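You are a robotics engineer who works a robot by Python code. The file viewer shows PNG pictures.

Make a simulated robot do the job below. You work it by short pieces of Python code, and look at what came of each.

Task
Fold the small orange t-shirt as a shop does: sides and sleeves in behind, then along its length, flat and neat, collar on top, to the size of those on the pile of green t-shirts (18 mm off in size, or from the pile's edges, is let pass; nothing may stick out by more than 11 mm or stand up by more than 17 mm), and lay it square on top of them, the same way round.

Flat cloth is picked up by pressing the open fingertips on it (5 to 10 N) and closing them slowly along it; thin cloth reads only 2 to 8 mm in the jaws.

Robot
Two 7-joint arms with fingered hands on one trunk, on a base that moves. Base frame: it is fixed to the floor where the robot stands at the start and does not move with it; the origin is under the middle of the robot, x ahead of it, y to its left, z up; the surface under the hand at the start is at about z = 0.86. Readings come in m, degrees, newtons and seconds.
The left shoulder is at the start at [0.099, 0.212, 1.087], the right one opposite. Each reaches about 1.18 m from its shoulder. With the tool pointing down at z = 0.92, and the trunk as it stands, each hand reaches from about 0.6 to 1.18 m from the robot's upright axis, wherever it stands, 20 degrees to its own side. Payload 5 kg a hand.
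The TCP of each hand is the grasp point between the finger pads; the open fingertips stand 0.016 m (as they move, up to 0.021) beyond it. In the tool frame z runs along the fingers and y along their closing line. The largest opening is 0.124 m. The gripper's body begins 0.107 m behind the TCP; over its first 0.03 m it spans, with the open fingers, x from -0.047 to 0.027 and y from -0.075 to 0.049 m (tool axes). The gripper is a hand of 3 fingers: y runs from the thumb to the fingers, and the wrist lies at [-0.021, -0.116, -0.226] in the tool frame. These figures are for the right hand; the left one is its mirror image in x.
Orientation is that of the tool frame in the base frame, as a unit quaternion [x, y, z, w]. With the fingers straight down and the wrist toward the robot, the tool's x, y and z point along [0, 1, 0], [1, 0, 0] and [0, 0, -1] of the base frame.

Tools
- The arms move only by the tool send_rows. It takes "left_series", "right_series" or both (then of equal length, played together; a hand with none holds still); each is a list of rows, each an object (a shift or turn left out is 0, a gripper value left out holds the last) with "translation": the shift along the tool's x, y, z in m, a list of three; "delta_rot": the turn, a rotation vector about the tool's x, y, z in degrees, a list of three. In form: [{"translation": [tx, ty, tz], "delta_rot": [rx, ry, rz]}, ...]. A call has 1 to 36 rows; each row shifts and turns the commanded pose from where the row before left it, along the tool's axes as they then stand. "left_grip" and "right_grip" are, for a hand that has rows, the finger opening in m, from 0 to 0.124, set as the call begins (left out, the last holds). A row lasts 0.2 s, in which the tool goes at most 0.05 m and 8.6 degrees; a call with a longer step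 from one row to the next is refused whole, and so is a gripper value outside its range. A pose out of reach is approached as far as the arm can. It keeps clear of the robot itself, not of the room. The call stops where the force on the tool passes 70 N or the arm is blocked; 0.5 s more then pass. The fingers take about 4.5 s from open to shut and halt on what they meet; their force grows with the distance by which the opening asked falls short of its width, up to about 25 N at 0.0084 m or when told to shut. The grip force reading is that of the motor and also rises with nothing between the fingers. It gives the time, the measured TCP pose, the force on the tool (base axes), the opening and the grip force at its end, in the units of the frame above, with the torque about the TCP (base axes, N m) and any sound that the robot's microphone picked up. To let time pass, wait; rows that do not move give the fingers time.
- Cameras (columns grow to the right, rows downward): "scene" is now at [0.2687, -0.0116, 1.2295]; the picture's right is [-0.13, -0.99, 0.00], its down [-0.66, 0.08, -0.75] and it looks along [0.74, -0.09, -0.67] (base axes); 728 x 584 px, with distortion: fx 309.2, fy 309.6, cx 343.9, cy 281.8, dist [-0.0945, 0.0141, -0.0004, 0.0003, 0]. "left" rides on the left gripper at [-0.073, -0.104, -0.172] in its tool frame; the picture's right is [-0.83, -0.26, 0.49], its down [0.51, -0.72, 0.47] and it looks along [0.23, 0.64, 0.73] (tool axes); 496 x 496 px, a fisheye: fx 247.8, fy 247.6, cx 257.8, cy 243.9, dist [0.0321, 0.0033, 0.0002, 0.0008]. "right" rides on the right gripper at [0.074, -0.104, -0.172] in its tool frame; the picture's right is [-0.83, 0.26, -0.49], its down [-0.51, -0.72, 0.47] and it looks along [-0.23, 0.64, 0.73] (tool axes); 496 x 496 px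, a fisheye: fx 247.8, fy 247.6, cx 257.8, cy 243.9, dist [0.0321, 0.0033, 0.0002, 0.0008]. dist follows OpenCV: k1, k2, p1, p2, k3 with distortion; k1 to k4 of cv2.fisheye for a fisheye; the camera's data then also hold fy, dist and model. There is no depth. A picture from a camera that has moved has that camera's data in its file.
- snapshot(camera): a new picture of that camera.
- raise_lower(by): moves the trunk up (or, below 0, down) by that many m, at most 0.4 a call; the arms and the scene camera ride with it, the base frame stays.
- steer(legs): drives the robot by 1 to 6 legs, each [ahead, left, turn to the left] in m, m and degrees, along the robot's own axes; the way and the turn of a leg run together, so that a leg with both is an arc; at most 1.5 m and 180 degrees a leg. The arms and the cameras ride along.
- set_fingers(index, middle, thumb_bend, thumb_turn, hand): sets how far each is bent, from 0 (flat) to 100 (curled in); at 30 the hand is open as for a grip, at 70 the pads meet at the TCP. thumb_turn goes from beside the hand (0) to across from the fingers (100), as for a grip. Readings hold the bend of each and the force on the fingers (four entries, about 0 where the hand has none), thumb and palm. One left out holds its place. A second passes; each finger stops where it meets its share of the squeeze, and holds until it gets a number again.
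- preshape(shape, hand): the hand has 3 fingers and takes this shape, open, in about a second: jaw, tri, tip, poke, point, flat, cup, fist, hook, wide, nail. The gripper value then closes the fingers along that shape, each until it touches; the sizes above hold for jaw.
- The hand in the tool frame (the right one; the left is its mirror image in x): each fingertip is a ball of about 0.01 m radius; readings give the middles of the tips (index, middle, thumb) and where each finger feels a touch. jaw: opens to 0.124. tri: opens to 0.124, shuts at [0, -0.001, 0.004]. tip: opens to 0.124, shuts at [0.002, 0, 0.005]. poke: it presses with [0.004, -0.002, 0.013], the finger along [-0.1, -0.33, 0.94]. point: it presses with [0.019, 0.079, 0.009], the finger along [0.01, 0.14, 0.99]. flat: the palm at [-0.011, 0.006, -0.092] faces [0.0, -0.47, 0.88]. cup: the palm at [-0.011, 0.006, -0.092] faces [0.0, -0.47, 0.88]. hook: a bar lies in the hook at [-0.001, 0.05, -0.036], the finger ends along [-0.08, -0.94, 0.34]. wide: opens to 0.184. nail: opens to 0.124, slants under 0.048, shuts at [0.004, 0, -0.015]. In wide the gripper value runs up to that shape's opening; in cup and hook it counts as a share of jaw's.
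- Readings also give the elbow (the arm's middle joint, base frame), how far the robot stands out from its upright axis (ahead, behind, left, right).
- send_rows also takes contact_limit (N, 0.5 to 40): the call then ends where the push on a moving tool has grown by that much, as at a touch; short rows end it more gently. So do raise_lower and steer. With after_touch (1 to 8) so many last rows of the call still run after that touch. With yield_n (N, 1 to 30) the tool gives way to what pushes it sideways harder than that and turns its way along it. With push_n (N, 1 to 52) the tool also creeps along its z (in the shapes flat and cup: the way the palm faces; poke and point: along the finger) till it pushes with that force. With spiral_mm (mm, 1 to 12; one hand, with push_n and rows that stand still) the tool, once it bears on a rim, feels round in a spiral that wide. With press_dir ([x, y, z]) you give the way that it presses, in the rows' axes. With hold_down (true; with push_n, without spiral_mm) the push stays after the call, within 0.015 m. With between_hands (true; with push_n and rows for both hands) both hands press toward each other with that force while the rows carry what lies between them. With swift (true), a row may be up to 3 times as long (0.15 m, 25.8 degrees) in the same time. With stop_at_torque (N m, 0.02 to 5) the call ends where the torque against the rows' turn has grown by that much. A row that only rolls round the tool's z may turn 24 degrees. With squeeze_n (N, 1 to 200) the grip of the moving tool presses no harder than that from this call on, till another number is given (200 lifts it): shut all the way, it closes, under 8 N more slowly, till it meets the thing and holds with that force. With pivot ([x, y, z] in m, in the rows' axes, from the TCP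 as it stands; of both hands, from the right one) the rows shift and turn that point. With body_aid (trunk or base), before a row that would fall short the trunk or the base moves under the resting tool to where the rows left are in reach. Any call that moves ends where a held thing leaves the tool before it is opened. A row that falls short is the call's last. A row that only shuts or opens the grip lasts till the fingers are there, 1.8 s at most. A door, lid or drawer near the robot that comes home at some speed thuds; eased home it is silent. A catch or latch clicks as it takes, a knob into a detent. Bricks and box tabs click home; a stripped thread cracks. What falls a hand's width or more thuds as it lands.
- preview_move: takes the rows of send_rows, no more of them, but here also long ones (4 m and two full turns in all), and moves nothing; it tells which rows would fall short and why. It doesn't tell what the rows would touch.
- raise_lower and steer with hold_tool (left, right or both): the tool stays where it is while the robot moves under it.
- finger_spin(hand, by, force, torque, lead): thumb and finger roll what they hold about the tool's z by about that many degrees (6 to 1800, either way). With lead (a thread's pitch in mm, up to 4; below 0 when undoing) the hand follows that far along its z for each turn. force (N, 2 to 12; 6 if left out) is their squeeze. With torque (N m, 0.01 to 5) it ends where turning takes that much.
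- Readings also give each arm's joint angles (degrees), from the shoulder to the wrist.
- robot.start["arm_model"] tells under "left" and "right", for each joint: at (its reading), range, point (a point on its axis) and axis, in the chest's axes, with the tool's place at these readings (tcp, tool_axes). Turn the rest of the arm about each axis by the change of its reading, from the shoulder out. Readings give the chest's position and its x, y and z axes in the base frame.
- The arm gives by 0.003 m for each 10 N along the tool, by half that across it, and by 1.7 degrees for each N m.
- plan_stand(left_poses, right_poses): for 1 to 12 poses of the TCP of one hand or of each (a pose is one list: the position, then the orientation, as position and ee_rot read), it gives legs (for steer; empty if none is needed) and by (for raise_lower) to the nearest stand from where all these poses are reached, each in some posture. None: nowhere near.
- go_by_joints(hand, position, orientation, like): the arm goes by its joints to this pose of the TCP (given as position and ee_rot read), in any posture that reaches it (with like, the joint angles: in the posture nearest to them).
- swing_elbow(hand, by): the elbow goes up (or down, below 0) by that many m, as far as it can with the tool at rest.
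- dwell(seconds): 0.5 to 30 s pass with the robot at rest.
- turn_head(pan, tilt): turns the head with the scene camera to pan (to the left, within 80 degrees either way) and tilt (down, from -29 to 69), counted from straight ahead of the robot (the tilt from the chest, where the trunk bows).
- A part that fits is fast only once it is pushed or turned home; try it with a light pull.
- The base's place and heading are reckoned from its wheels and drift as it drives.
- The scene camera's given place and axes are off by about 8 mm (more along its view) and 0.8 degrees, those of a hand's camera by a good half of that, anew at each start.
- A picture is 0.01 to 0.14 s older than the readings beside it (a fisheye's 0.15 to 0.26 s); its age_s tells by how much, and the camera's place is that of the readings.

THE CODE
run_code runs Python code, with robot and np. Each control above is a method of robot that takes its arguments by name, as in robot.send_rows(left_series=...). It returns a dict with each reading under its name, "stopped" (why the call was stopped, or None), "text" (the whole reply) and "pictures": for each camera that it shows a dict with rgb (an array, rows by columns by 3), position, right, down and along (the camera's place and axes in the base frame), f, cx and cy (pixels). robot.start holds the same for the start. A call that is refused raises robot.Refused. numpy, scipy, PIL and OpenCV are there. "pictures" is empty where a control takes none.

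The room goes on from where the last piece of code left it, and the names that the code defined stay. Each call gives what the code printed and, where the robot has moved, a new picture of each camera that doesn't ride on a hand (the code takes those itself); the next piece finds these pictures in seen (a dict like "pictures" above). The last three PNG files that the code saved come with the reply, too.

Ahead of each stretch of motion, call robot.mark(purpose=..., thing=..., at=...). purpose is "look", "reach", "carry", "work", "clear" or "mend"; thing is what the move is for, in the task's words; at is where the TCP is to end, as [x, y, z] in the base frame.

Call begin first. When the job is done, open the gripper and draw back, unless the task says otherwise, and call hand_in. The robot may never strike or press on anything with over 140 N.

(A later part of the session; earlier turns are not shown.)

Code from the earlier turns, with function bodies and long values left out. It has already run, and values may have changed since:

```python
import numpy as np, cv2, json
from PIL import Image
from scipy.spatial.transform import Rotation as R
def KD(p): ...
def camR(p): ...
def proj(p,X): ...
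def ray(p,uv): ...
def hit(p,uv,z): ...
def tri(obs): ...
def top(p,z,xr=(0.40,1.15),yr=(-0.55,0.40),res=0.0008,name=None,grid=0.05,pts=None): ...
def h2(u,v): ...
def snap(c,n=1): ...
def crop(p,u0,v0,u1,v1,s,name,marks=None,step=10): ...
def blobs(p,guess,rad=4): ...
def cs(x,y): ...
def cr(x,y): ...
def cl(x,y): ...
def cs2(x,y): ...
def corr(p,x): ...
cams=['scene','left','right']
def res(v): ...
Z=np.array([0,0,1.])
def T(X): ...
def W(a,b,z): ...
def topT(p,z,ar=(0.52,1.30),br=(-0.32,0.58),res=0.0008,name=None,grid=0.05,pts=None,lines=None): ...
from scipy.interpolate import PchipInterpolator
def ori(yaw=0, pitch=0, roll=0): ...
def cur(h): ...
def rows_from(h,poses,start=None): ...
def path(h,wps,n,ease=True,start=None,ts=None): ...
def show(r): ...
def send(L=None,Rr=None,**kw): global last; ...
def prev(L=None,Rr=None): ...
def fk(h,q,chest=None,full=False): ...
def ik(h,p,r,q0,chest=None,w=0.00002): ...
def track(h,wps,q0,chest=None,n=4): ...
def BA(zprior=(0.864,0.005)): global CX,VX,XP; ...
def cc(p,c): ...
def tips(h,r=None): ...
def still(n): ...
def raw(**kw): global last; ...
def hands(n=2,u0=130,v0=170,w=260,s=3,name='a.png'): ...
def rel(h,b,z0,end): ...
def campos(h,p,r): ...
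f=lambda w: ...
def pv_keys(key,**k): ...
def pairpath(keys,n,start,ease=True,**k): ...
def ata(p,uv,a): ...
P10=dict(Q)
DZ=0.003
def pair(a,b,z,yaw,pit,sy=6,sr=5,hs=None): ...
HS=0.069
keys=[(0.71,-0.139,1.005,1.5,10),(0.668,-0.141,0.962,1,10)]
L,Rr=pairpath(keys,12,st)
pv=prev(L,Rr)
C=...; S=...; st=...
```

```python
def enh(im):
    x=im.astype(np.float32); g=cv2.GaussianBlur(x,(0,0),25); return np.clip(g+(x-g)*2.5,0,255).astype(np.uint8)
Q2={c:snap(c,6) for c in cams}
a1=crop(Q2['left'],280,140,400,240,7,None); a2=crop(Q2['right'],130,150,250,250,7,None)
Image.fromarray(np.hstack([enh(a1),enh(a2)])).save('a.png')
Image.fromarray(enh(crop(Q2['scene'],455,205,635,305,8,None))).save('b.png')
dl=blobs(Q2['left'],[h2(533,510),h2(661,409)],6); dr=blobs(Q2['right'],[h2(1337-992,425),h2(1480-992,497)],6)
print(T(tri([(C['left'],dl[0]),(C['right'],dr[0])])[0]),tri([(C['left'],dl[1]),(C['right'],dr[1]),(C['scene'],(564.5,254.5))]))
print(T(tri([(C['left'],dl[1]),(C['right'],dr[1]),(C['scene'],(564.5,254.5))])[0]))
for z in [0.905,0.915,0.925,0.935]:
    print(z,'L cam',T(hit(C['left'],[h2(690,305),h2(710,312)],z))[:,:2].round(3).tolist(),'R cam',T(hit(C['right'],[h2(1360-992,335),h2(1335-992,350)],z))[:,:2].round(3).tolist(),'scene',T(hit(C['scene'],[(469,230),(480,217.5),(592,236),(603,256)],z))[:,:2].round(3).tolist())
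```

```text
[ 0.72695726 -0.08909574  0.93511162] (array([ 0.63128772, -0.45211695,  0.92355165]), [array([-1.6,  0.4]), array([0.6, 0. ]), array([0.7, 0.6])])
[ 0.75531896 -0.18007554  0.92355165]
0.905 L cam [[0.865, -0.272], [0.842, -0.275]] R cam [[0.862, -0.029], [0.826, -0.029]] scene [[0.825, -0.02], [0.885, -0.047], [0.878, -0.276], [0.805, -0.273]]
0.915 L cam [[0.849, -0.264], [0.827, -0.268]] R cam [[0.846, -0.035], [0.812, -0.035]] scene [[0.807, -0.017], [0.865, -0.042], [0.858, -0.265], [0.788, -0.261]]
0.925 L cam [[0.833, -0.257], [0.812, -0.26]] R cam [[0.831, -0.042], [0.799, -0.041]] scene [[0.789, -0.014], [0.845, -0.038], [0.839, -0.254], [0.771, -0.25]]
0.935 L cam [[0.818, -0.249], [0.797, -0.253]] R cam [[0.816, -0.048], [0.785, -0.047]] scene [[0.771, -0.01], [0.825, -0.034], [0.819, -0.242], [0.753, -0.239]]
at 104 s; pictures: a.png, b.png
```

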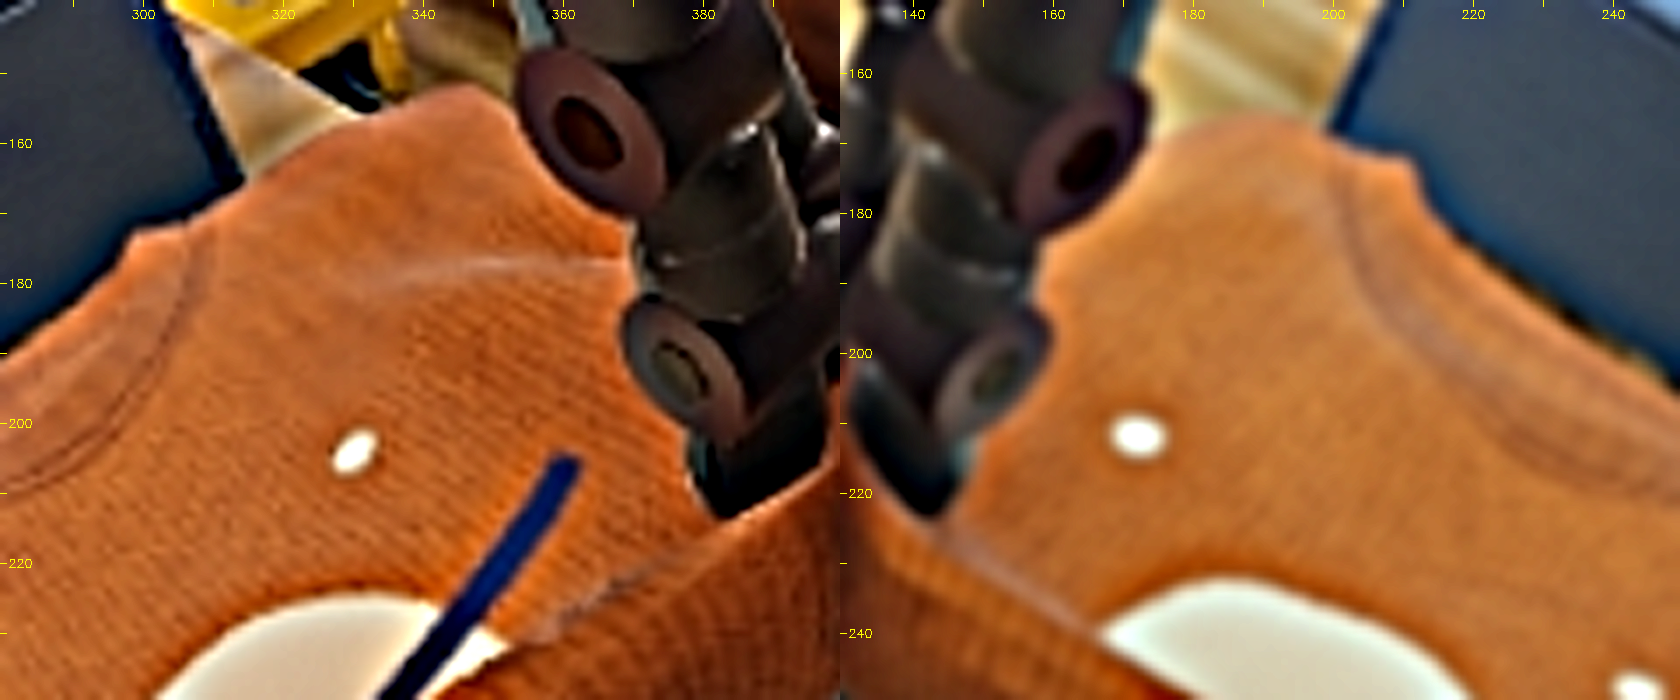

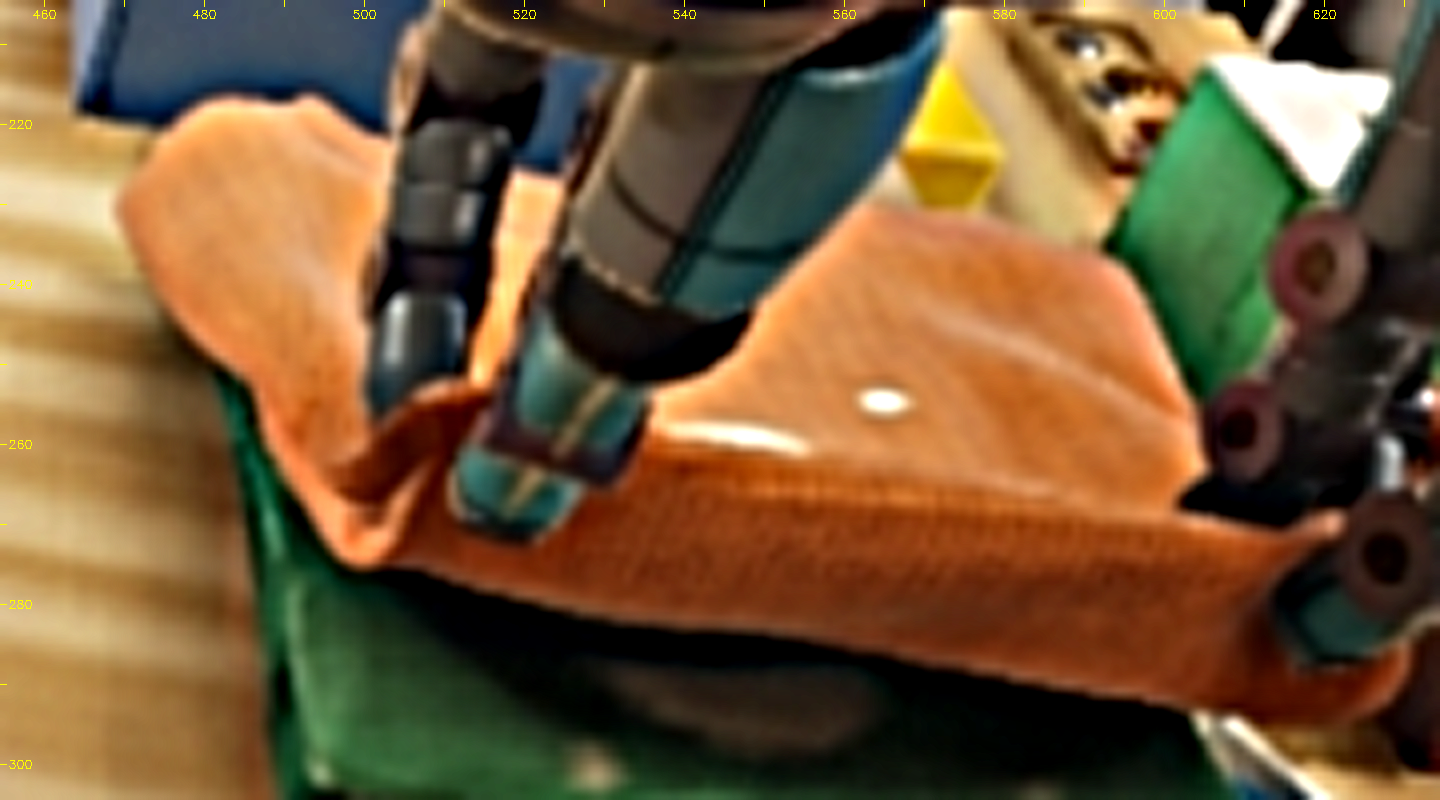

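```python
import time,os,shutil
print(os.cpu_count())
print([ (c,shutil.which(c)) for c in ['gcc','cc','g++','clang']])
try:
    import numba; print('numba',numba.__version__)
except Exception as ex: print('no numba')
print(np.__version__)
```

```text
2
[('gcc', None), ('cc', None), ('g++', None), ('clang', None)]
no numba
2.3.5
at 104 s; pictures: none, as the robot has not moved
```

```python
src='''
import numpy as np, copy
from scipy.spatial import Delaunay, cKDTree
import scipy.sparse as sp
import cv2
def cross(a,b): return np.stack([a[:,1]*b[:,2]-a[:,2]*b[:,1],a[:,2]*b[:,0]-a[:,0]*b[:,2],a[:,0]*b[:,1]-a[:,1]*b[:,0]],1)
def dot(a,b): return np.einsum('ij,ij->i',a,b)
def mesh(s=0.018):
    half=[(0.18,0),(0.183,0.29),(0.219,0.276),(0.279,0.373),(0.153,0.452),(0.07,0.486),(0.058,0.496),(0.03,0.481)]
    poly=np.array(half+[(0,0.478)]+[(-u,v) for u,v in half[::-1]])
    P=[]
    for p,q in zip(poly,np.roll(poly,-1,0)):
        n=max(1,int(round(np.linalg.norm(q-p)/s))); P+=[p+(q-p)*i/n for i in range(n)]
    c=(poly*1000).astype(np.float32)
    for u in np.arange(-16,17)*s:
        for v in np.arange(1,30)*s:
            if cv2.pointPolygonTest(c,(u*1000,v*1000),True)>s*550: P.append(np.array([u,v]))
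    P=np.array(P); rng=np.random.default_rng(0); Tr=Delaunay(P+rng.normal(0,1e-5,P.shape)).simplices
    ar=lambda t:((P[t[:,1]]-P[t[:,0]])[:,0]*(P[t[:,2]]-P[t[:,0]])[:,1]-(P[t[:,1]]-P[t[:,0]])[:,1]*(P[t[:,2]]-P[t[:,0]])[:,0])/2
    Tr=Tr[[cv2.pointPolygonTest(c,tuple(map(float,P[t].mean(0)*1000)),True)>0.5 for t in Tr]]
    a=ar(Tr); Tr[a<0]=Tr[a<0][:,::-1]; Tr=Tr[abs(a)>1e-5]
    return P,Tr,ar(Tr)
class Cloth:
    def __init__(s,l=0.012,mu_t=0.4,mu_c=0.5,mu_p=0.6,k=100.,kd=25.,sp_=0.018):
        s.uv,s.T,ar=mesh(sp_); N=len(s.uv); s.N=N; s.sp=sp_; rho=0.4
        s.w=np.bincount(s.T.ravel(),np.repeat(ar/3,3),N)*rho; s.m=np.maximum(s.w,rho*sp_**2)
        ed={}
        for ti,t in enumerate(s.T):
            for i in range(3): ed.setdefault(tuple(sorted((t[i],t[(i+1)%3]))),[]).append((t[i],t[(i+1)%3],t[(i+2)%3],ti))
        s.E=np.array(list(ed)); d=s.uv[s.E[:,1]]-s.uv[s.E[:,0]]; s.L=np.linalg.norm(d,axis=1)
        s.k=np.where(abs(d).min(1)>0.8*sp_,kd,k)
        H=[(v[0][0],v[0][1],v[0][2],v[1][2],v[0][3],v[1][3]) for v in ed.values() if len(v)==2]; H=np.array(H); s.H=H
        le=np.linalg.norm(s.uv[H[:,0]]-s.uv[H[:,1]],axis=1); s.kb=rho*9.81*l**3*le**2/(ar[H[:,4]]+ar[H[:,5]])
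        n=len(s.E); s.D=sp.csr_matrix((np.r_[-np.ones(n),np.ones(n)],(np.r_[np.arange(n),np.arange(n)],np.r_[s.E[:,0],s.E[:,1]])),(n,N)); s.DT=s.D.T.tocsr()
        n=len(H); s.SH=sp.csr_matrix((np.ones(4*n),(H[:,:4].T.ravel(),np.arange(4*n))),(N,4*n))
        s.ST=sp.csr_matrix((np.ones(3*len(s.T)),(s.T.ravel(),np.repeat(np.arange(len(s.T)),3))),(N,len(s.T)))
        s.cuv=s.uv[s.T].mean(1); s.x=np.c_[s.uv,np.zeros(N)]; s.v=np.zeros((N,3))
        s.mu_t,s.mu_c,s.mu_p=mu_t,mu_c,mu_p; s.h=0.006; s.sg=np.zeros((N,3)); s.sc=np.zeros((2*N,3)); s.box=None; s.sf={}
        s.pins=None; s.dt=0.0007; s.damp=4.
    def bend(s,x,fn,A2):
        H=s.H; x0=x[H[:,0]]; e=x[H[:,1]]-x0; l2=dot(e,e); le=np.sqrt(l2); n1=fn[H[:,4]]; n2=fn[H[:,5]]
        th=np.arctan2(dot(cross(n1,n2),e)/le,dot(n1,n2))
        if hasattr(s,'th'): th=th+2*np.pi*np.round((s.th-th)/(2*np.pi))
        s.th=th; c=s.kb*th*(1+2*np.maximum(abs(th)-2.5,0))*le
        f2=n1*(c/np.maximum(A2[H[:,4]],5e-5))[:,None]; f3=n2*(c/np.maximum(A2[H[:,5]],5e-5))[:,None]
        t2=(dot(x[H[:,2]]-x0,e)/l2)[:,None]; t3=(dot(x[H[:,3]]-x0,e)/l2)[:,None]
        f1=-f2*t2-f3*t3; return s.SH@np.concatenate([-f2-f3-f1,f1,f2,f3])
    def detect(s,fn):
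        x=s.x; cen=x[s.T].mean(1); M=cKDTree(x).sparse_distance_matrix(cKDTree(cen),s.sp*0.78+0.003,output_type='ndarray'); i,t=M['i'],M['j']
        ok=np.linalg.norm(s.uv[i]-s.cuv[t],axis=1)>1.45*s.sp; i,t=i[ok],t[ok]
        a=x[s.T[t,0]]; e1=x[s.T[t,1]]-a; e2=x[s.T[t,2]]-a; p=x[i]-a
        d11,d12,d22,p1,p2=dot(e1,e1),dot(e1,e2),dot(e2,e2),dot(p,e1),dot(p,e2); den=d11*d22-d12**2+1e-16
        b1=(d22*p1-d12*p2)/den; b2=(d11*p2-d12*p1)/den; b=np.clip(np.stack([1-b1-b2,b1,b2],1),0,None); b/=b.sum(1,keepdims=True)
        r=p-e1*b[:,1:2]-e2*b[:,2:3]; d=np.sqrt(dot(r,r))+1e-9; ok=d<s.h+0.003; i,t,b,r,d=i[ok],t[ok],b[ok],r[ok],d[ok]
        vn=s.ST@fn; slot=2*i+(dot(r,vn[i])>0); o=np.lexsort((d,slot)); o=o[np.r_[True,np.diff(slot[o])>0]] if len(o) else o
        i,t,b,r,d,slot=i[o],t[o],b[o],r[o],d[o],slot[o]; n=len(i); s.cn=r/d[:,None]; s.slot=slot
        keep=np.zeros(2*s.N,bool); keep[slot]=True; s.sc[~keep]=0
        s.C=sp.csr_matrix((np.c_[np.ones(n),-b].ravel(),np.c_[i,s.T[t]].ravel(),np.arange(n+1)*4),(n,s.N)); s.CT=s.C.T.tocsr()
    def fric(s,n,fN,vr,spr,mu,kt):
        spr=spr+vr*s.dt; spr-=n*dot(spr,n)[:,None]; m=np.sqrt(dot(spr,spr))*kt+1e-12; spr*=np.minimum(1,mu*fN/m)[:,None]
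        return n*fN[:,None]-kt*spr,spr
    def run(s,T,pin=None,balls=None):
        n=int(T/s.dt); dt=s.dt; bp=None
        for it in range(n):
            x,v=s.x,s.v; u=(it+1)/n
            if it%2==0:
                c=cross(x[s.T[:,1]]-x[s.T[:,0]],x[s.T[:,2]]-x[s.T[:,0]]); A2=np.sqrt(dot(c,c))+1e-12; fn=c/A2[:,None]; fb=s.bend(x,fn,A2)
            if it%14==0: s.detect(fn)
            d=s.D@x; L=np.sqrt(dot(d,d)); dv=s.D@v; d/=L[:,None]
            f=fb-s.DT@(d*(s.k*(L-s.L)+0.008*dot(dv,d))[:,None]+0.0015*dv); f[:,2]-=9.81*s.w
            if len(s.slot):
                r=s.C@x; vr=s.C@v; pen=s.h-dot(r,s.cn); fN=np.where(pen>0,np.maximum(14*pen-0.004*dot(vr,s.cn),0),0)
                fc,s.sc[s.slot]=s.fric(s.cn,fN,vr,s.sc[s.slot],s.mu_c,6.); f+=s.CT@fc
            dist=x[:,2].copy(); nn=np.zeros_like(x); nn[:,2]=1; mu=np.full(s.N,s.mu_t)
            if s.box is not None:
                cb,hb,rb=s.box; q=abs(x-cb)-(hb-rb); qq=np.maximum(q,0); lq=np.sqrt(dot(qq,qq))+1e-12; db=lq-rb; w=db<dist
                dist[w]=db[w]; nn[w]=(qq*np.sign(x-cb)/lq[:,None])[w]; mu[w]=s.mu_p
            pen=0.002-dist; fN=np.where(pen>0,np.maximum(40*pen-0.03*dot(v,nn),0),0); fc,s.sg=s.fric(nn,fN,v,s.sg,mu,15.); f+=fc
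            if balls is not None:
                bl=balls(u)
                for j,(p,q) in enumerate(bl):
                    p=np.asarray(p);q=np.asarray(q); vb=0 if bp is None else (p-bp[j][0])/dt; e=q-p; t=np.clip((x-p)@e/(e@e+1e-12),0,1); r=x-p-t[:,None]*e; dd=np.sqrt(dot(r,r))+1e-9
                    fc,s.sf[j]=s.fric(r/dd[:,None],np.maximum(0.0135-dd,0)*30,v-vb,s.sf.get(j,np.zeros_like(x)),1.0,15.); f+=fc
                bp=[(np.asarray(p),q) for p,q in bl]
            v+=dt*f/s.m[:,None]; v*=1-s.damp*dt
            if pin is not None:
                ids,tg=pin(u); v[ids]=(tg-x[ids])/dt
            x+=dt*v
        return s
    def copy(s): return copy.deepcopy(s)
def draw(c,views=((0,1,2),(0,2,1),(1,2,0)),size=420,span=0.42,cen=None):
    out=[]; cen=(c.x.max(0)+c.x.min(0))/2 if cen is None else np.array(cen); x=c.x-cen
    fn=cross(x[c.T[:,1]]-x[c.T[:,0]],x[c.T[:,2]]-x[c.T[:,0]]); fn/=np.linalg.norm(fn,axis=1,keepdims=True)
    for i,j,k in views:
        im=np.full((size,size,3),255,np.uint8); p=np.stack([size/2+x[:,i]/span*size,size/2-x[:,j]/span*size],1)
        if c.box is not None:
            a=(c.box[0]-c.box[1]-cen)/span*size; b=(c.box[0]+c.box[1]-cen)/span*size; cv2.rectangle(im,(int(size/2+a[i]),int(size/2-a[j])),(int(size/2+b[i]),int(size/2-b[j])),(0,160,0),1)
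        for t in np.argsort(x[c.T][:,:,k].mean(1)):
            u,v=c.cuv[t]; col=np.array((240,140,50) if abs(u)<0.098 else ((80,120,240) if u>0 else (200,80,200)))*(1 if v>0.24 else 0.75)*(0.55+0.45*abs(fn[t,k]))
            q=(p[c.T[t]]*8).astype(np.int32); cv2.fillConvexPoly(im,q,tuple(map(int,col)),cv2.LINE_8,3)
        out.append(im)
    return np.hstack(out)
'''
open('mycloth.py','w').write(src)
import importlib,sys; sys.path.insert(0,os.getcwd()); import mycloth; importlib.reload(mycloth); from mycloth import Cloth,draw
def strip(**kw):
    c=Cloth(**kw); u,v=c.uv.T; au=abs(u); zt_=0.016
    for sgn,zb in [(-1,0.002),(1,0.009)]:
        w=np.sign(u)==sgn; r=(zt_-zb)/2+0.0; s0=0.099-np.pi*r/2; th=np.clip((au[w]-s0)/r,0,np.pi)
        c.x[w,0]=sgn*(np.minimum(au[w],s0)+r*np.sin(th)-np.maximum(au[w]-s0-np.pi*r,0)); c.x[w,2]=zb+r+r*np.cos(th)
    c.x[u==0,2]=zt_; c.damp=30; c.run(0.5); c.damp=4; return c
def widths(c,vs=(0.01,0.12,0.24,0.36,0.44,0.47)):
    o=[]
    for v in vs:
        w=(abs(c.uv[:,1]-v)<0.012)&(abs(c.uv[:,0])<0.16); o.append((round(c.x[w,0].min()*1000),round(c.x[w,0].max()*1000)))
    return o
t0=time.time(); c0=strip(); print(c0.N,time.time()-t0,widths(c0),c0.x[:,2].max())
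Image.fromarray(draw(c0,span=0.55)).save('a.png')
```

```text
634 0.57417893409729 [(-90, 91), (-90, 91), (-90, 90), (-90, 90), (-90, 91), (-95, 95)] 0.021236112428796347
at 104 s; pictures: a.png
```

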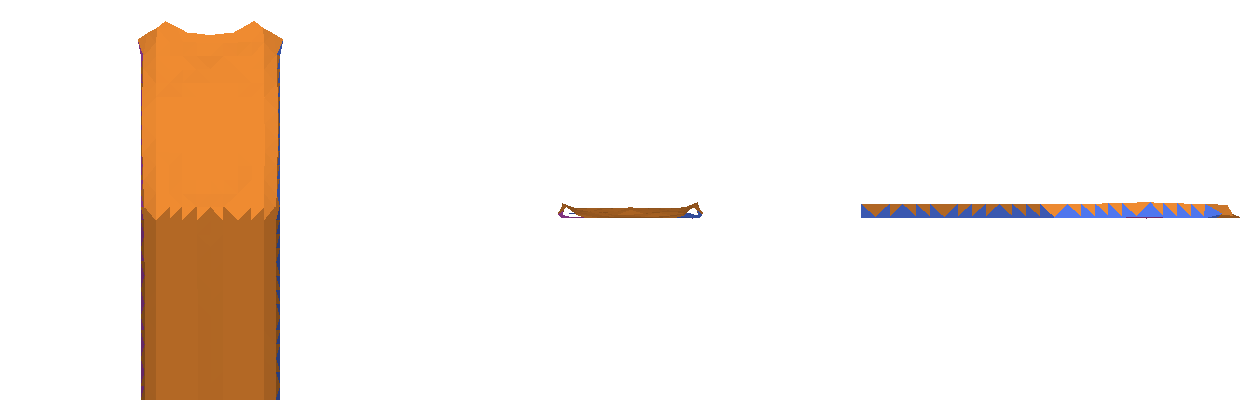

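```python
def near(c,u,v): return int(np.argmin(np.linalg.norm(c.uv-[u,v],axis=1)))
def sm(u): return 3*u*u-2*u**3
def crosspinch(c,inb=0.072):
    ids=[];loc=[]
    for sg in (-1,1):
        for uu,lay in [(inb,0),(0.198-inb,1)]:
            for v,k in [(0.216,-1),(0.234,0),(0.252,1)]:
                ids.append(near(c,sg*uu,v)); loc.append((sg*inb,k*(0.008-0.005*lay),(0.0 if k else 0.0165)-0.004*lay))
    ids=np.array(ids); loc=np.array(loc); x0=c.x[ids].copy(); tg=loc+[0,0.234,0.016]
    c.run(0.8,lambda u:(ids,x0+(tg-x0)*sm(u))); return ids,loc
def move(c,ids,loc,keys,T,**kw):
    K=np.array(keys,float); d=np.linalg.norm(np.diff(K[:,:3],axis=0),axis=1)+0.002*abs(np.diff(K[:,3]))+1e-6; f=PchipInterpolator(np.r_[0,np.cumsum(d)]/d.sum(),K)
    tab=f(np.clip(sm(np.linspace(0,1,2001)),0,1))
    def pin(u):
        q=u*2000; i=min(int(q),1999); k=tab[i]+(tab[i+1]-tab[i])*(q-i); p=np.radians(k[3]); cs_,sn=np.cos(p),np.sin(p)
        return ids,np.stack([loc[:,0],loc[:,1]*cs_-loc[:,2]*sn,loc[:,1]*sn+loc[:,2]*cs_],1)+k[:3]
    c.run(T,pin,**kw)
PILE=(np.array([0,0.115,0.0]),np.array([0.097,0.115,0.035]),0.008)
def replay(inb=0.072,**kw):
    c=strip(**kw); ids,loc=crosspinch(c,inb); move(c,ids,loc,[(0,0.234,0.016,0),(0,0.234,0.29,0)],2.2); move(c,ids,loc,[(0,0.234,0.29,0),(0,0.265,0.29,0)],1.2)
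    h=c.copy(); c.box=PILE
    move(c,ids,loc,[(0,0.265,0.29,0),(0,0.27,0.25,14),(0,0.23,0.24,15),(0,0.18,0.22,13),(0,0.13,0.185,10),(0,0.08,0.138,10),(0,0.038,0.095,10)],2.5)
    return h,c,ids,loc
t0=time.time(); h1,c1,ids,loc=replay(); print(time.time()-t0); print(widths(h1)); print(widths(c1))
Image.fromarray(np.vstack([draw(h1,span=0.35),draw(c1,span=0.35)])).save('a.png')
```

```text
6.816579103469849
[(-99, 103), (-94, 96), (-89, 89), (-103, 99), (-111, 106), (-111, 106)]
[(-105, 112), (-104, 104), (-89, 88), (-107, 97), (-125, 117), (-126, 114)]
at 104 s; pictures: a.png
```

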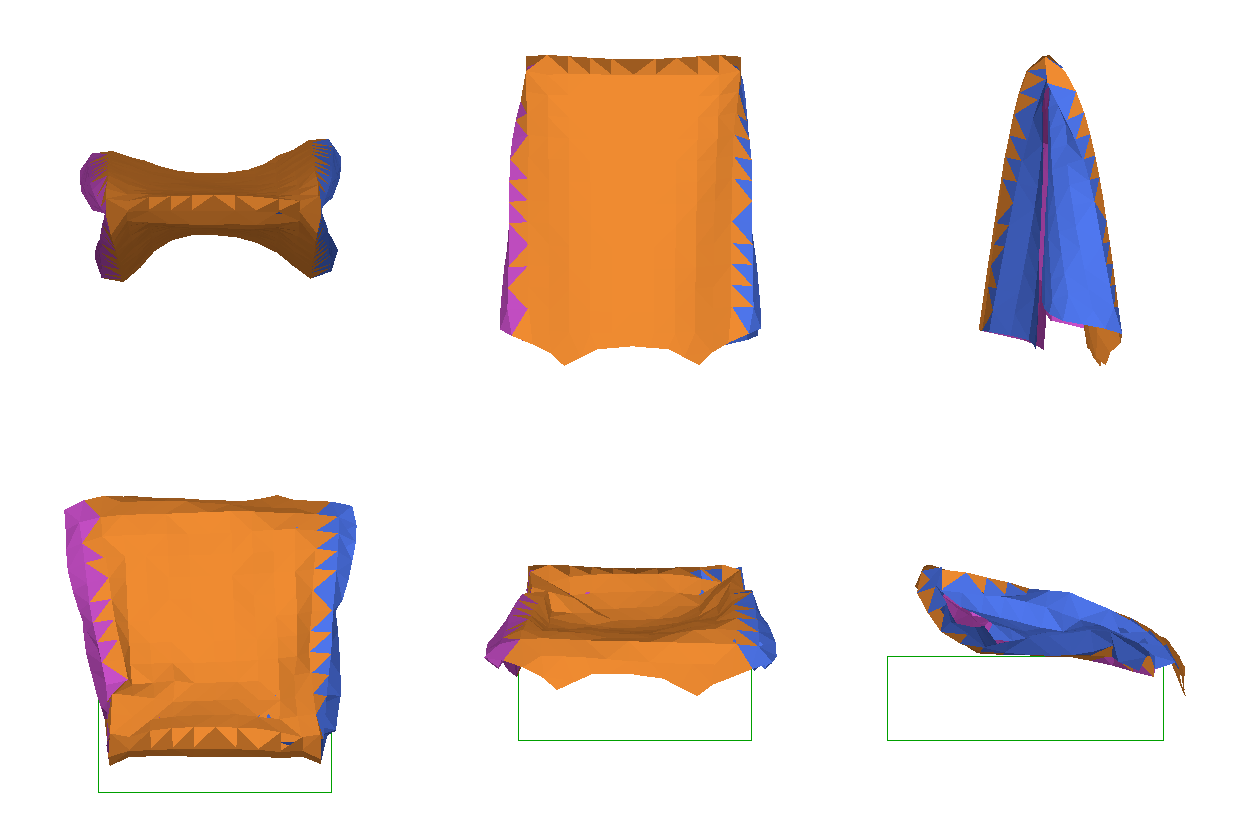

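```python
def report(c,name=''):
    x=c.x; y0,y1=x[:,1].min(),x[:,1].max(); e=np.linspace(y0,y1-0.02,6)
    ws=[(round(x[(x[:,1]>=a)&(x[:,1]<=b),0].min()*1000),round(x[(x[:,1]>=a)&(x[:,1]<=b),0].max()*1000)) for a,b in zip(e[:-1],e[1:])]
    tp=(abs(c.uv[:,0])<0.085)&(c.uv[:,1]>0.26)
    print(name,'y',round(y0*1000),round(y1*1000),ws,'W',[b-a for a,b in ws],'top med/max',round(np.median(x[tp,2])*1000-35),round(x[:,2].max()*1000-35))
def finish(c,ids,loc):
    c=c.copy(); move(c,ids,loc,[(0,0.038,0.095,10),(0,0.02,0.07,25),(0,0.008,0.055,35)],1.0); c.run(1.0); return c
base=finish(c1,ids,loc); report(base,'base')
def grab(c,pts,rad=0.014,gather=True):
    # all layers under the given plan points
    ids=np.unique(np.concatenate([np.where(np.hypot(c.x[:,0]-p[0],c.x[:,1]-p[1])<rad)[0] for p in pts])); return ids
def hang_relay(c,ids,pit0=-90):
    c=c.copy(); cen=c.x[ids].mean(0); cen[0]=0; d=c.x[ids]-cen; d[:,2]*=0.6
    loc=np.stack([d[:,0],-d[:,2],d[:,1]],1); y,z=cen[1:]
    x0=c.x[ids].copy(); c.run(0.3,lambda u:(ids,x0+(cen+d-x0)*sm(u)))
    move(c,ids,loc,[(0,y,z,-90),(0,y-0.03,z+0.08,-40),(0,0.08,0.22,-5),(0,0.0,0.29,0)],2.2); c.run(0.6,lambda u:(ids,c.x[ids].copy())); h=c.copy()
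    move(c,ids,loc,[(0,0.0,0.29,0),(0,-0.01,0.255,-10),(0,0.05,0.225,-25),(0,0.13,0.16,-35),(0,0.19,0.095,-45),(0,y,z+0.005,-80)],2.5); c.run(0.8); return h,c
ims=[draw(base,span=0.35,size=300)]
for nm,idn in [('centre',[near(base,u,v) for u in (-0.018,0,0.018) for v in (0.468,0.45,0.0,0.018)]),
               ('neck pts',[near(base,u,v) for u in (-0.054,-0.036,0.036,0.054) for v in (0.468,0.45,0.0,0.018)])]:
    h,c=hang_relay(base,np.unique(idn)); print(widths(h)); report(c,nm); ims+=[draw(h,span=0.35,size=300),draw(c,span=0.35,size=300)]
Image.fromarray(np.vstack(ims)).save('a.png')
```

```text
base y -5 252 [(-103, 106), (-108, 105), (-114, 105), (-124, 117), (-126, 121)] W [209, 213, 219, 241, 247] top med/max 20 36
[(-33, 24), (-71, 63), (-98, 93), (-76, 76), (-67, 47), (-51, 21)]
centre y -12 245 [(-105, 103), (-105, 103), (-105, 102), (-103, 107), (-100, 109)] W [208, 208, 207, 210, 209] top med/max 33 48
[(-88, 84), (-104, 93), (-99, 96), (-104, 99), (-100, 94), (-105, 97)]
neck pts y -13 243 [(-113, 104), (-112, 102), (-114, 106), (-117, 108), (-122, 109)] W [217, 214, 220, 225, 231] top med/max 25 42
at 104 s; pictures: a.png
```

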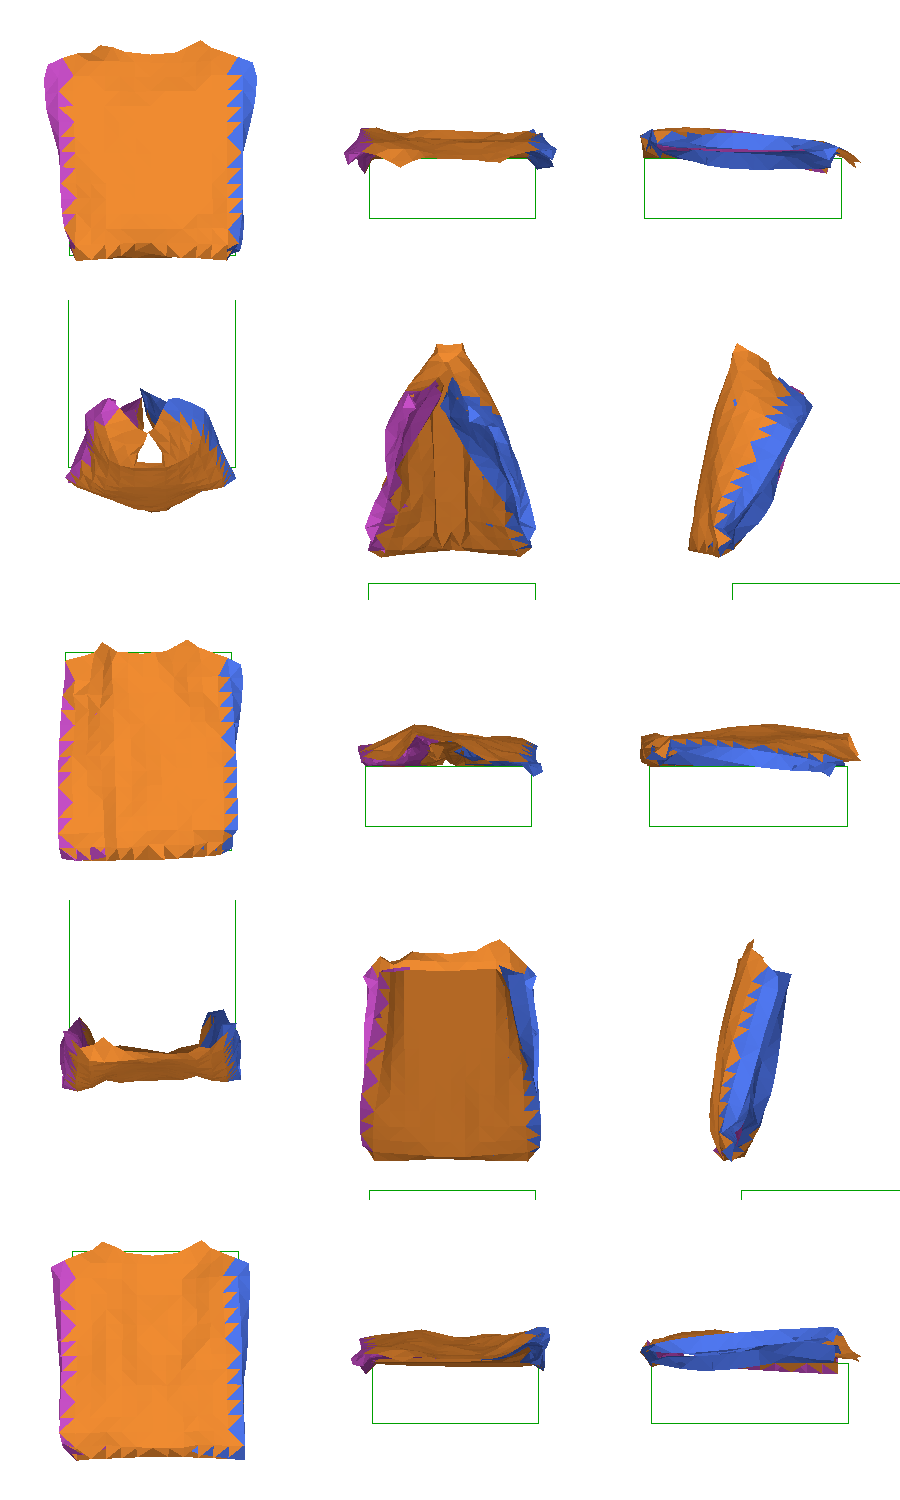

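```python
ims=[]
h2_,c2,ids2,loc2=replay(inb=0.036); b2=finish(c2,ids2,loc2); print(widths(h2_)); report(b2,'inboard'); 
def squeeze(c,xin,zt,ys=(0.12,0.19,0.215),tilt=0.0):
    c=c.copy()
    def bl(x): return [((sg*x,y,zt),(sg*(x+0.06*np.sin(tilt)),y,zt+0.06*np.cos(tilt))) for sg in (-1,1) for y in ys]
    c.run(1.2,balls=lambda u:bl(0.15+(xin-0.15)*sm(u))); m=c.copy(); c.run(0.8,balls=lambda u:bl(xin+(0.15-xin)*sm(u))); c.run(0.6); return m,c
def press(c,pts,z=0.058):
    c=c.copy(); c.sf={}
    def bl(zz): return [((x,y0,zz),(x,y1,zz)) for x,y0,y1 in pts]
    c.run(0.8,balls=lambda u:bl(0.12+(z-0.12)*sm(u))); c.run(0.5,balls=lambda u:bl(z+(0.12-z)*sm(u))); c.run(0.4); return c
for xin,zt,tl in [(0.107,0.035,0),(0.085,0.046,0),(0.065,0.046,0),(0.075,0.05,1.0)]:
    m,c=squeeze(base,xin,zt,tilt=tl); report(c,f'sq {xin} {tl}'); p=press(c,[(0,0.08,0.22)]); report(p,'   pressed')
    ims.append(np.hstack([draw(m,views=((0,2,1),),span=0.35,size=300),draw(c,views=((0,1,2),(0,2,1)),span=0.35,size=300),draw(p,views=((0,1,2),(0,2,1)),span=0.35,size=300)]))
Image.fromarray(np.vstack(ims)).save('a.png')
```

```text
[(-88, 96), (-86, 90), (-87, 85), (-88, 83), (-85, 73), (-84, 68)]
inboard y -5 245 [(-91, 90), (-94, 96), (-97, 99), (-99, 102), (-99, 108)] W [181, 190, 196, 201, 207] top med/max 30 50
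sq 0.107 0 y -5 251 [(-103, 106), (-108, 105), (-113, 105), (-122, 116), (-125, 119)] W [209, 213, 218, 238, 244] top med/max 20 36
   pressed y -5 251 [(-103, 106), (-108, 105), (-113, 105), (-122, 116), (-125, 119)] W [209, 213, 218, 238, 244] top med/max 20 36
sq 0.085 0 y -5 252 [(-104, 105), (-108, 105), (-111, 104), (-118, 112), (-116, 116)] W [209, 213, 215, 230, 232] top med/max 20 36
   pressed y -5 252 [(-104, 105), (-108, 105), (-112, 104), (-118, 112), (-116, 116)] W [209, 213, 216, 230, 232] top med/max 20 36
sq 0.065 0 y -4 253 [(-101, 108), (-104, 109), (-109, 112), (-111, 117), (-111, 117)] W [209, 213, 221, 228, 228] top med/max 22 41
   pressed y -4 254 [(-101, 108), (-104, 109), (-109, 112), (-111, 117), (-111, 117)] W [209, 213, 221, 228, 228] top med/max 21 41
sq 0.075 1.0 y -5 250 [(-104, 105), (-108, 106), (-110, 107), (-118, 116), (-123, 119)] W [209, 214, 217, 234, 242] top med/max 20 36
   pressed y -5 250 [(-104, 105), (-108, 106), (-110, 107), (-118, 116), (-123, 119)] W [209, 214, 217, 234, 242] top med/max 20 36
at 104 s; pictures: a.png
```

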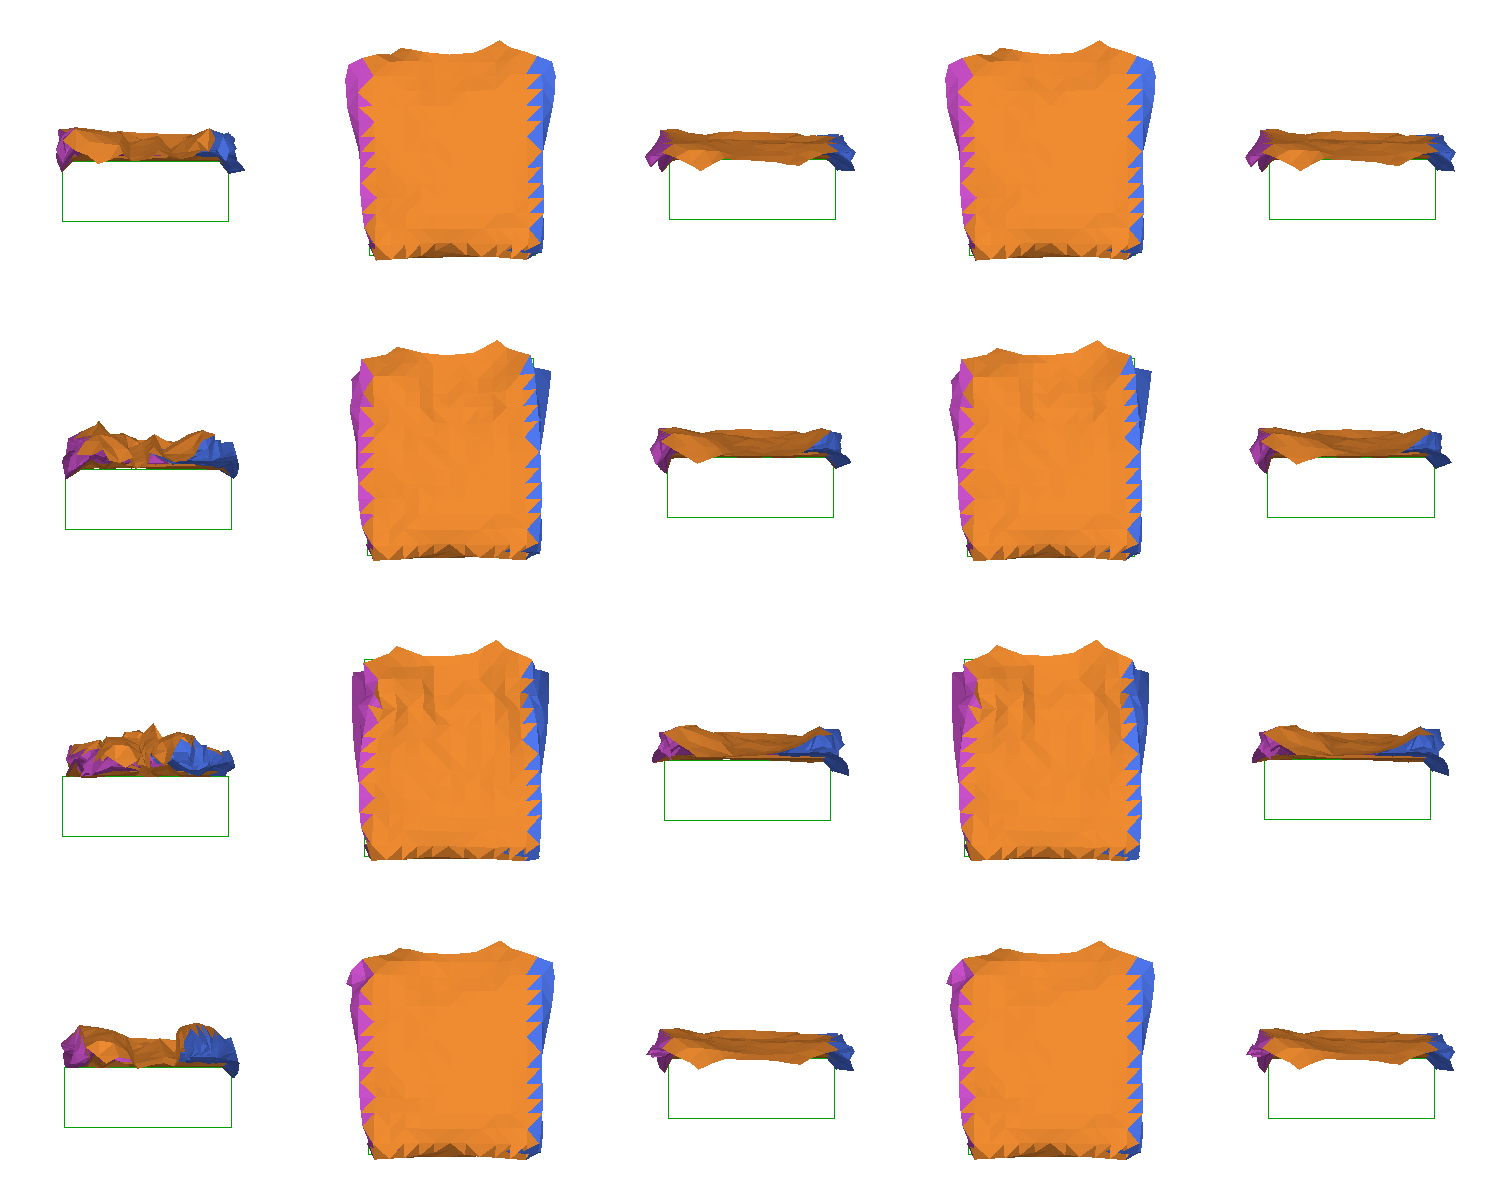

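```python
def report(c,name=''):
    x=c.x; y0,y1=x[:,1].min(),x[:,1].max(); e=np.linspace(y0,y1-0.02,6); o=[]
    for half in (c.uv[:,1]>0.234,c.uv[:,1]<=0.234):
        ws=[]
        for a,b in zip(e[:-1],e[1:]):
            w=half&(x[:,1]>=a)&(x[:,1]<=b); ws.append(round(np.ptp(x[w,0])*1000) if w.any() else 0)
        o.append(ws)
    tp=(abs(c.uv[:,0])<0.085)&(c.uv[:,1]>0.26); z0=35 if c.box is not None else 0
    print(name,'y',round(y0*1000),round(y1*1000),'x',round(x[:,0].min()*1000),round(x[:,0].max()*1000),'collar',o[0],'hem',o[1],'top med/max',round(np.median(x[tp,2])*1000-z0),round(x[:,2].max()*1000-z0))
def pegs(c,keys,T,ys,sides=(-1,1)):
    K=np.array(keys,float); d=np.linalg.norm(np.diff(K[:,:2],axis=0),axis=1)+1e-6; t=np.r_[0,np.cumsum(d)]/d.sum(); c.sf={}
    def bl(u):
        x,z,tl=[np.interp(sm(u),t,K[:,i]) for i in range(3)]; tl=np.radians(tl)
        return [((sg*x,y,z),(sg*(x+0.07*np.sin(tl)),y,z+0.07*np.cos(tl))) for sg in sides for y in ys]
    c.run(T,balls=bl)
def scoop(c,xin,tl=0,ys=(0.10,0.18,0.205),zt=0.045):
    c=c.copy(); pegs(c,[(0.15,0.018,tl),(0.112,0.018,tl),(0.108,0.036,tl),(0.097,zt,tl),(xin,zt,tl)],1.5,ys); m=c.copy()
    pegs(c,[(xin,zt,tl),(0.15,zt+0.01,tl)],0.8,ys); c.run(0.6); return m,c
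report(base,'base'); ims=[]
for xin,tl in [(0.08,0),(0.06,0),(0.06,35),(0.045,20)]:
    m,c=scoop(base,xin,tl); report(c,f'scoop {xin} {tl}')
    ims.append(np.hstack([draw(m,views=((0,1,2),(0,2,1)),span=0.35,size=260),draw(c,span=0.35,size=260)]))
Image.fromarray(np.vstack(ims)).save('a.png')
```

```text
base y -5 252 x -126 121 collar [204, 212, 219, 241, 247] hem [203, 210, 214, 224, 223] top med/max 20 36
scoop 0.08 0 y -7 251 x -123 114 collar [208, 212, 214, 233, 234] hem [203, 204, 211, 220, 221] top med/max 20 37
scoop 0.06 0 y -9 247 x -111 122 collar [207, 212, 211, 221, 229] hem [201, 199, 214, 227, 230] top med/max 20 36
scoop 0.06 35 y -8 248 x -124 123 collar [207, 212, 215, 239, 246] hem [203, 203, 216, 226, 227] top med/max 20 38
scoop 0.045 20 y -9 244 x -119 123 collar [205, 211, 214, 231, 242] hem [201, 199, 207, 215, 218] top med/max 20 41
at 104 s; pictures: a.png
```

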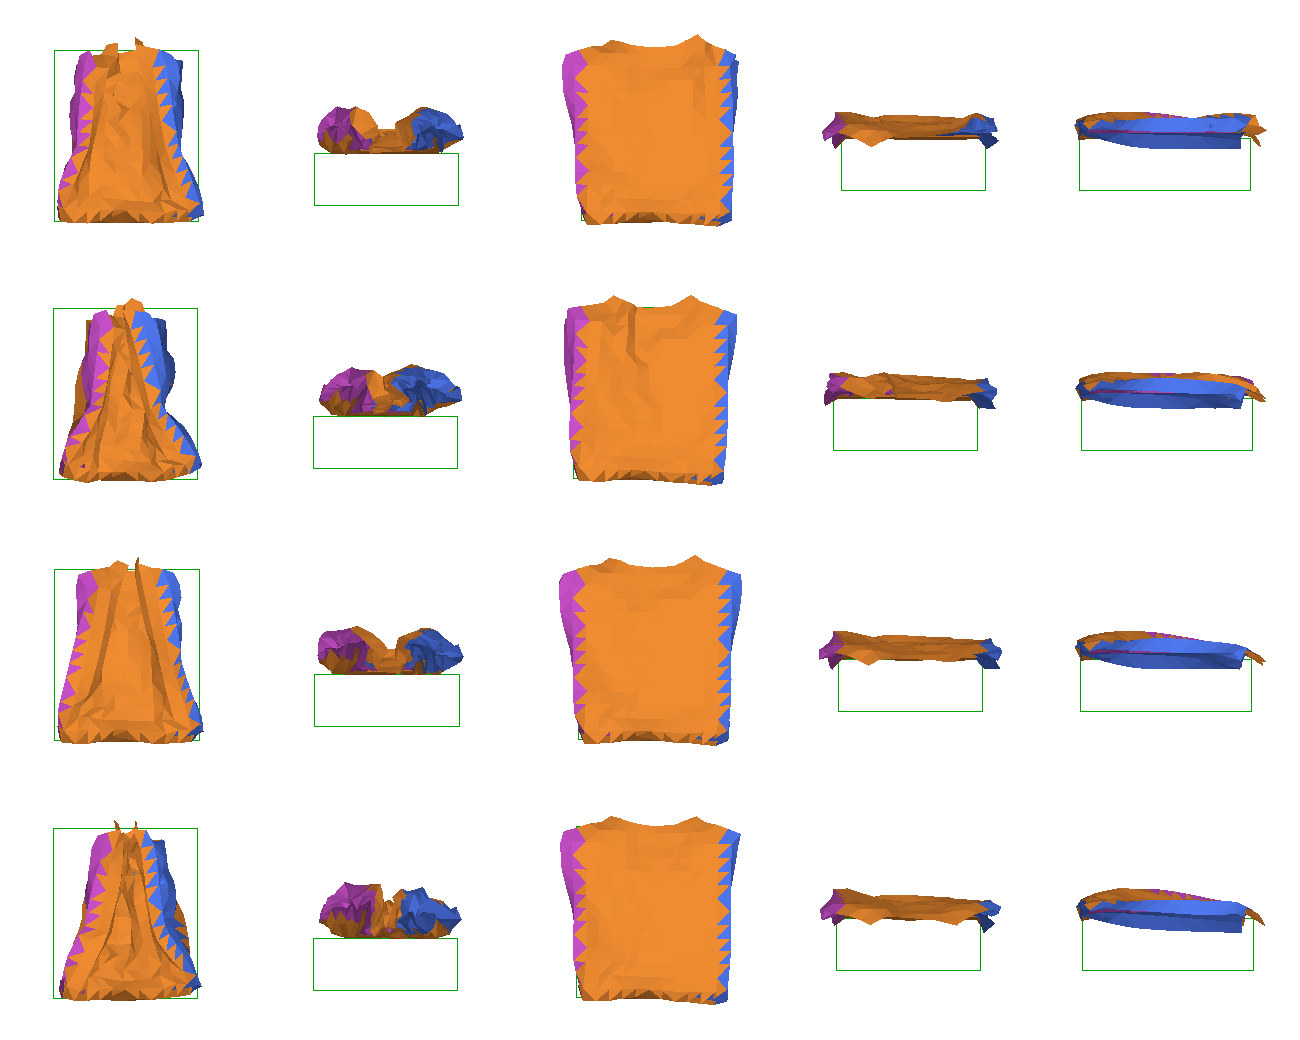

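```python
def relift_lay(c,ids,loc,start,locmid=None,T0=2.2):
    c=c.copy()
    move(c,ids,loc,[start,(0,0.10,0.17,10),(0,0.22,0.28,0),(0,0.255,0.30,0)],T0)
    lm=loc if locmid is None else locmid
    cen=np.array([0,0.255,0.30]); c.run(1.2,lambda u:(ids,cen+loc+(lm-loc)*sm(min(1,u*1.6)))); h=c.copy()
    move(c,ids,lm,[(0,0.255,0.30,0),(0,0.27,0.25,14),(0,0.23,0.24,15),(0,0.18,0.22,13),(0,0.13,0.185,10),(0,0.08,0.138,10),(0,0.038,0.095,10)],2.5)
    if locmid is not None:
        Rm=R.from_rotvec([np.radians(10),0,0]); cen=np.array([0,0.038,0.095]); a_,b_=cen+Rm.apply(lm),cen+Rm.apply(loc); c.run(0.6,lambda u:(ids,a_+(b_-a_)*sm(u)))
    return h,finish(c,ids,loc)
ims=[]
def add(h,c): ims.append(np.hstack([draw(h,views=((0,1,2),(0,2,1)),span=0.35,size=240),draw(c,span=0.35,size=240)]))
for nm,us in [('E1 body',(-0.036,0.036)),('E2 both',(-0.036,0.036,-0.162,0.162)),('E2b both centre',(-0.018,0.018,-0.18,0.18))]:
    i_=np.unique([near(base,u,v) for u in us for v in (0.216,0.234,0.252)]); cen=base.x[i_].mean(0); cen[0]=0; d=base.x[i_]-cen
    l_=np.stack([d[:,0],d[:,2],-d[:,1]],1); c=base.copy(); x0=c.x[i_].copy(); l_[:,1]*=0.6; tg=cen+np.stack([l_[:,0],-l_[:,2],l_[:,1]],1); c.run(0.3,lambda u:(i_,x0+(tg-x0)*sm(u)))
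    h,c=relift_lay(c,i_,l_,(0,cen[1],cen[2],90)); print(widths(h)); report(c,nm); add(h,c)
lm=loc.copy(); lm[:,0]*=0.65
h,c=relift_lay(c1,ids,loc,(0,0.038,0.095,10),lm,1.6); print(widths(h)); report(c,'E3 closer'); add(h,c)
h,c=relift_lay(c1,ids,loc,(0,0.038,0.095,10),None,1.6); print(widths(h)); report(c,'E0 again'); add(h,c)
Image.fromarray(np.vstack(ims)).save('a.png')
```

```text
[(-46, 57), (-68, 78), (-84, 90), (-91, 92), (-71, 84), (-53, 70)]
E1 body y 4 274 x -142 123 collar [166, 211, 235, 251, 263] hem [177, 156, 149, 121, 85] top med/max 35 48
[(-82, 75), (-91, 91), (-93, 95), (-93, 91), (-91, 89), (-90, 87)]
E2 both y -12 242 x -125 110 collar [207, 212, 213, 223, 230] hem [205, 212, 214, 211, 205] top med/max 20 39
[(-38, 56), (-66, 79), (-93, 98), (-78, 79), (-62, 70), (-56, 66)]
E2b both centre y -9 247 x -105 107 collar [205, 208, 208, 203, 205] hem [196, 178, 160, 141, 136] top med/max 35 45
[(-90, 93), (-80, 77), (-65, 64), (-80, 83), (-90, 92), (-91, 93)]
E3 closer y -4 258 x -123 112 collar [183, 174, 193, 223, 233] hem [202, 215, 217, 228, 221] top med/max 20 56
[(-102, 101), (-100, 95), (-90, 89), (-99, 101), (-108, 107), (-110, 108)]
E0 again y -8 251 x -136 106 collar [208, 212, 225, 231, 238] hem [209, 214, 213, 204, 206] top med/max 21 37
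at 104 s; pictures: a.png
```

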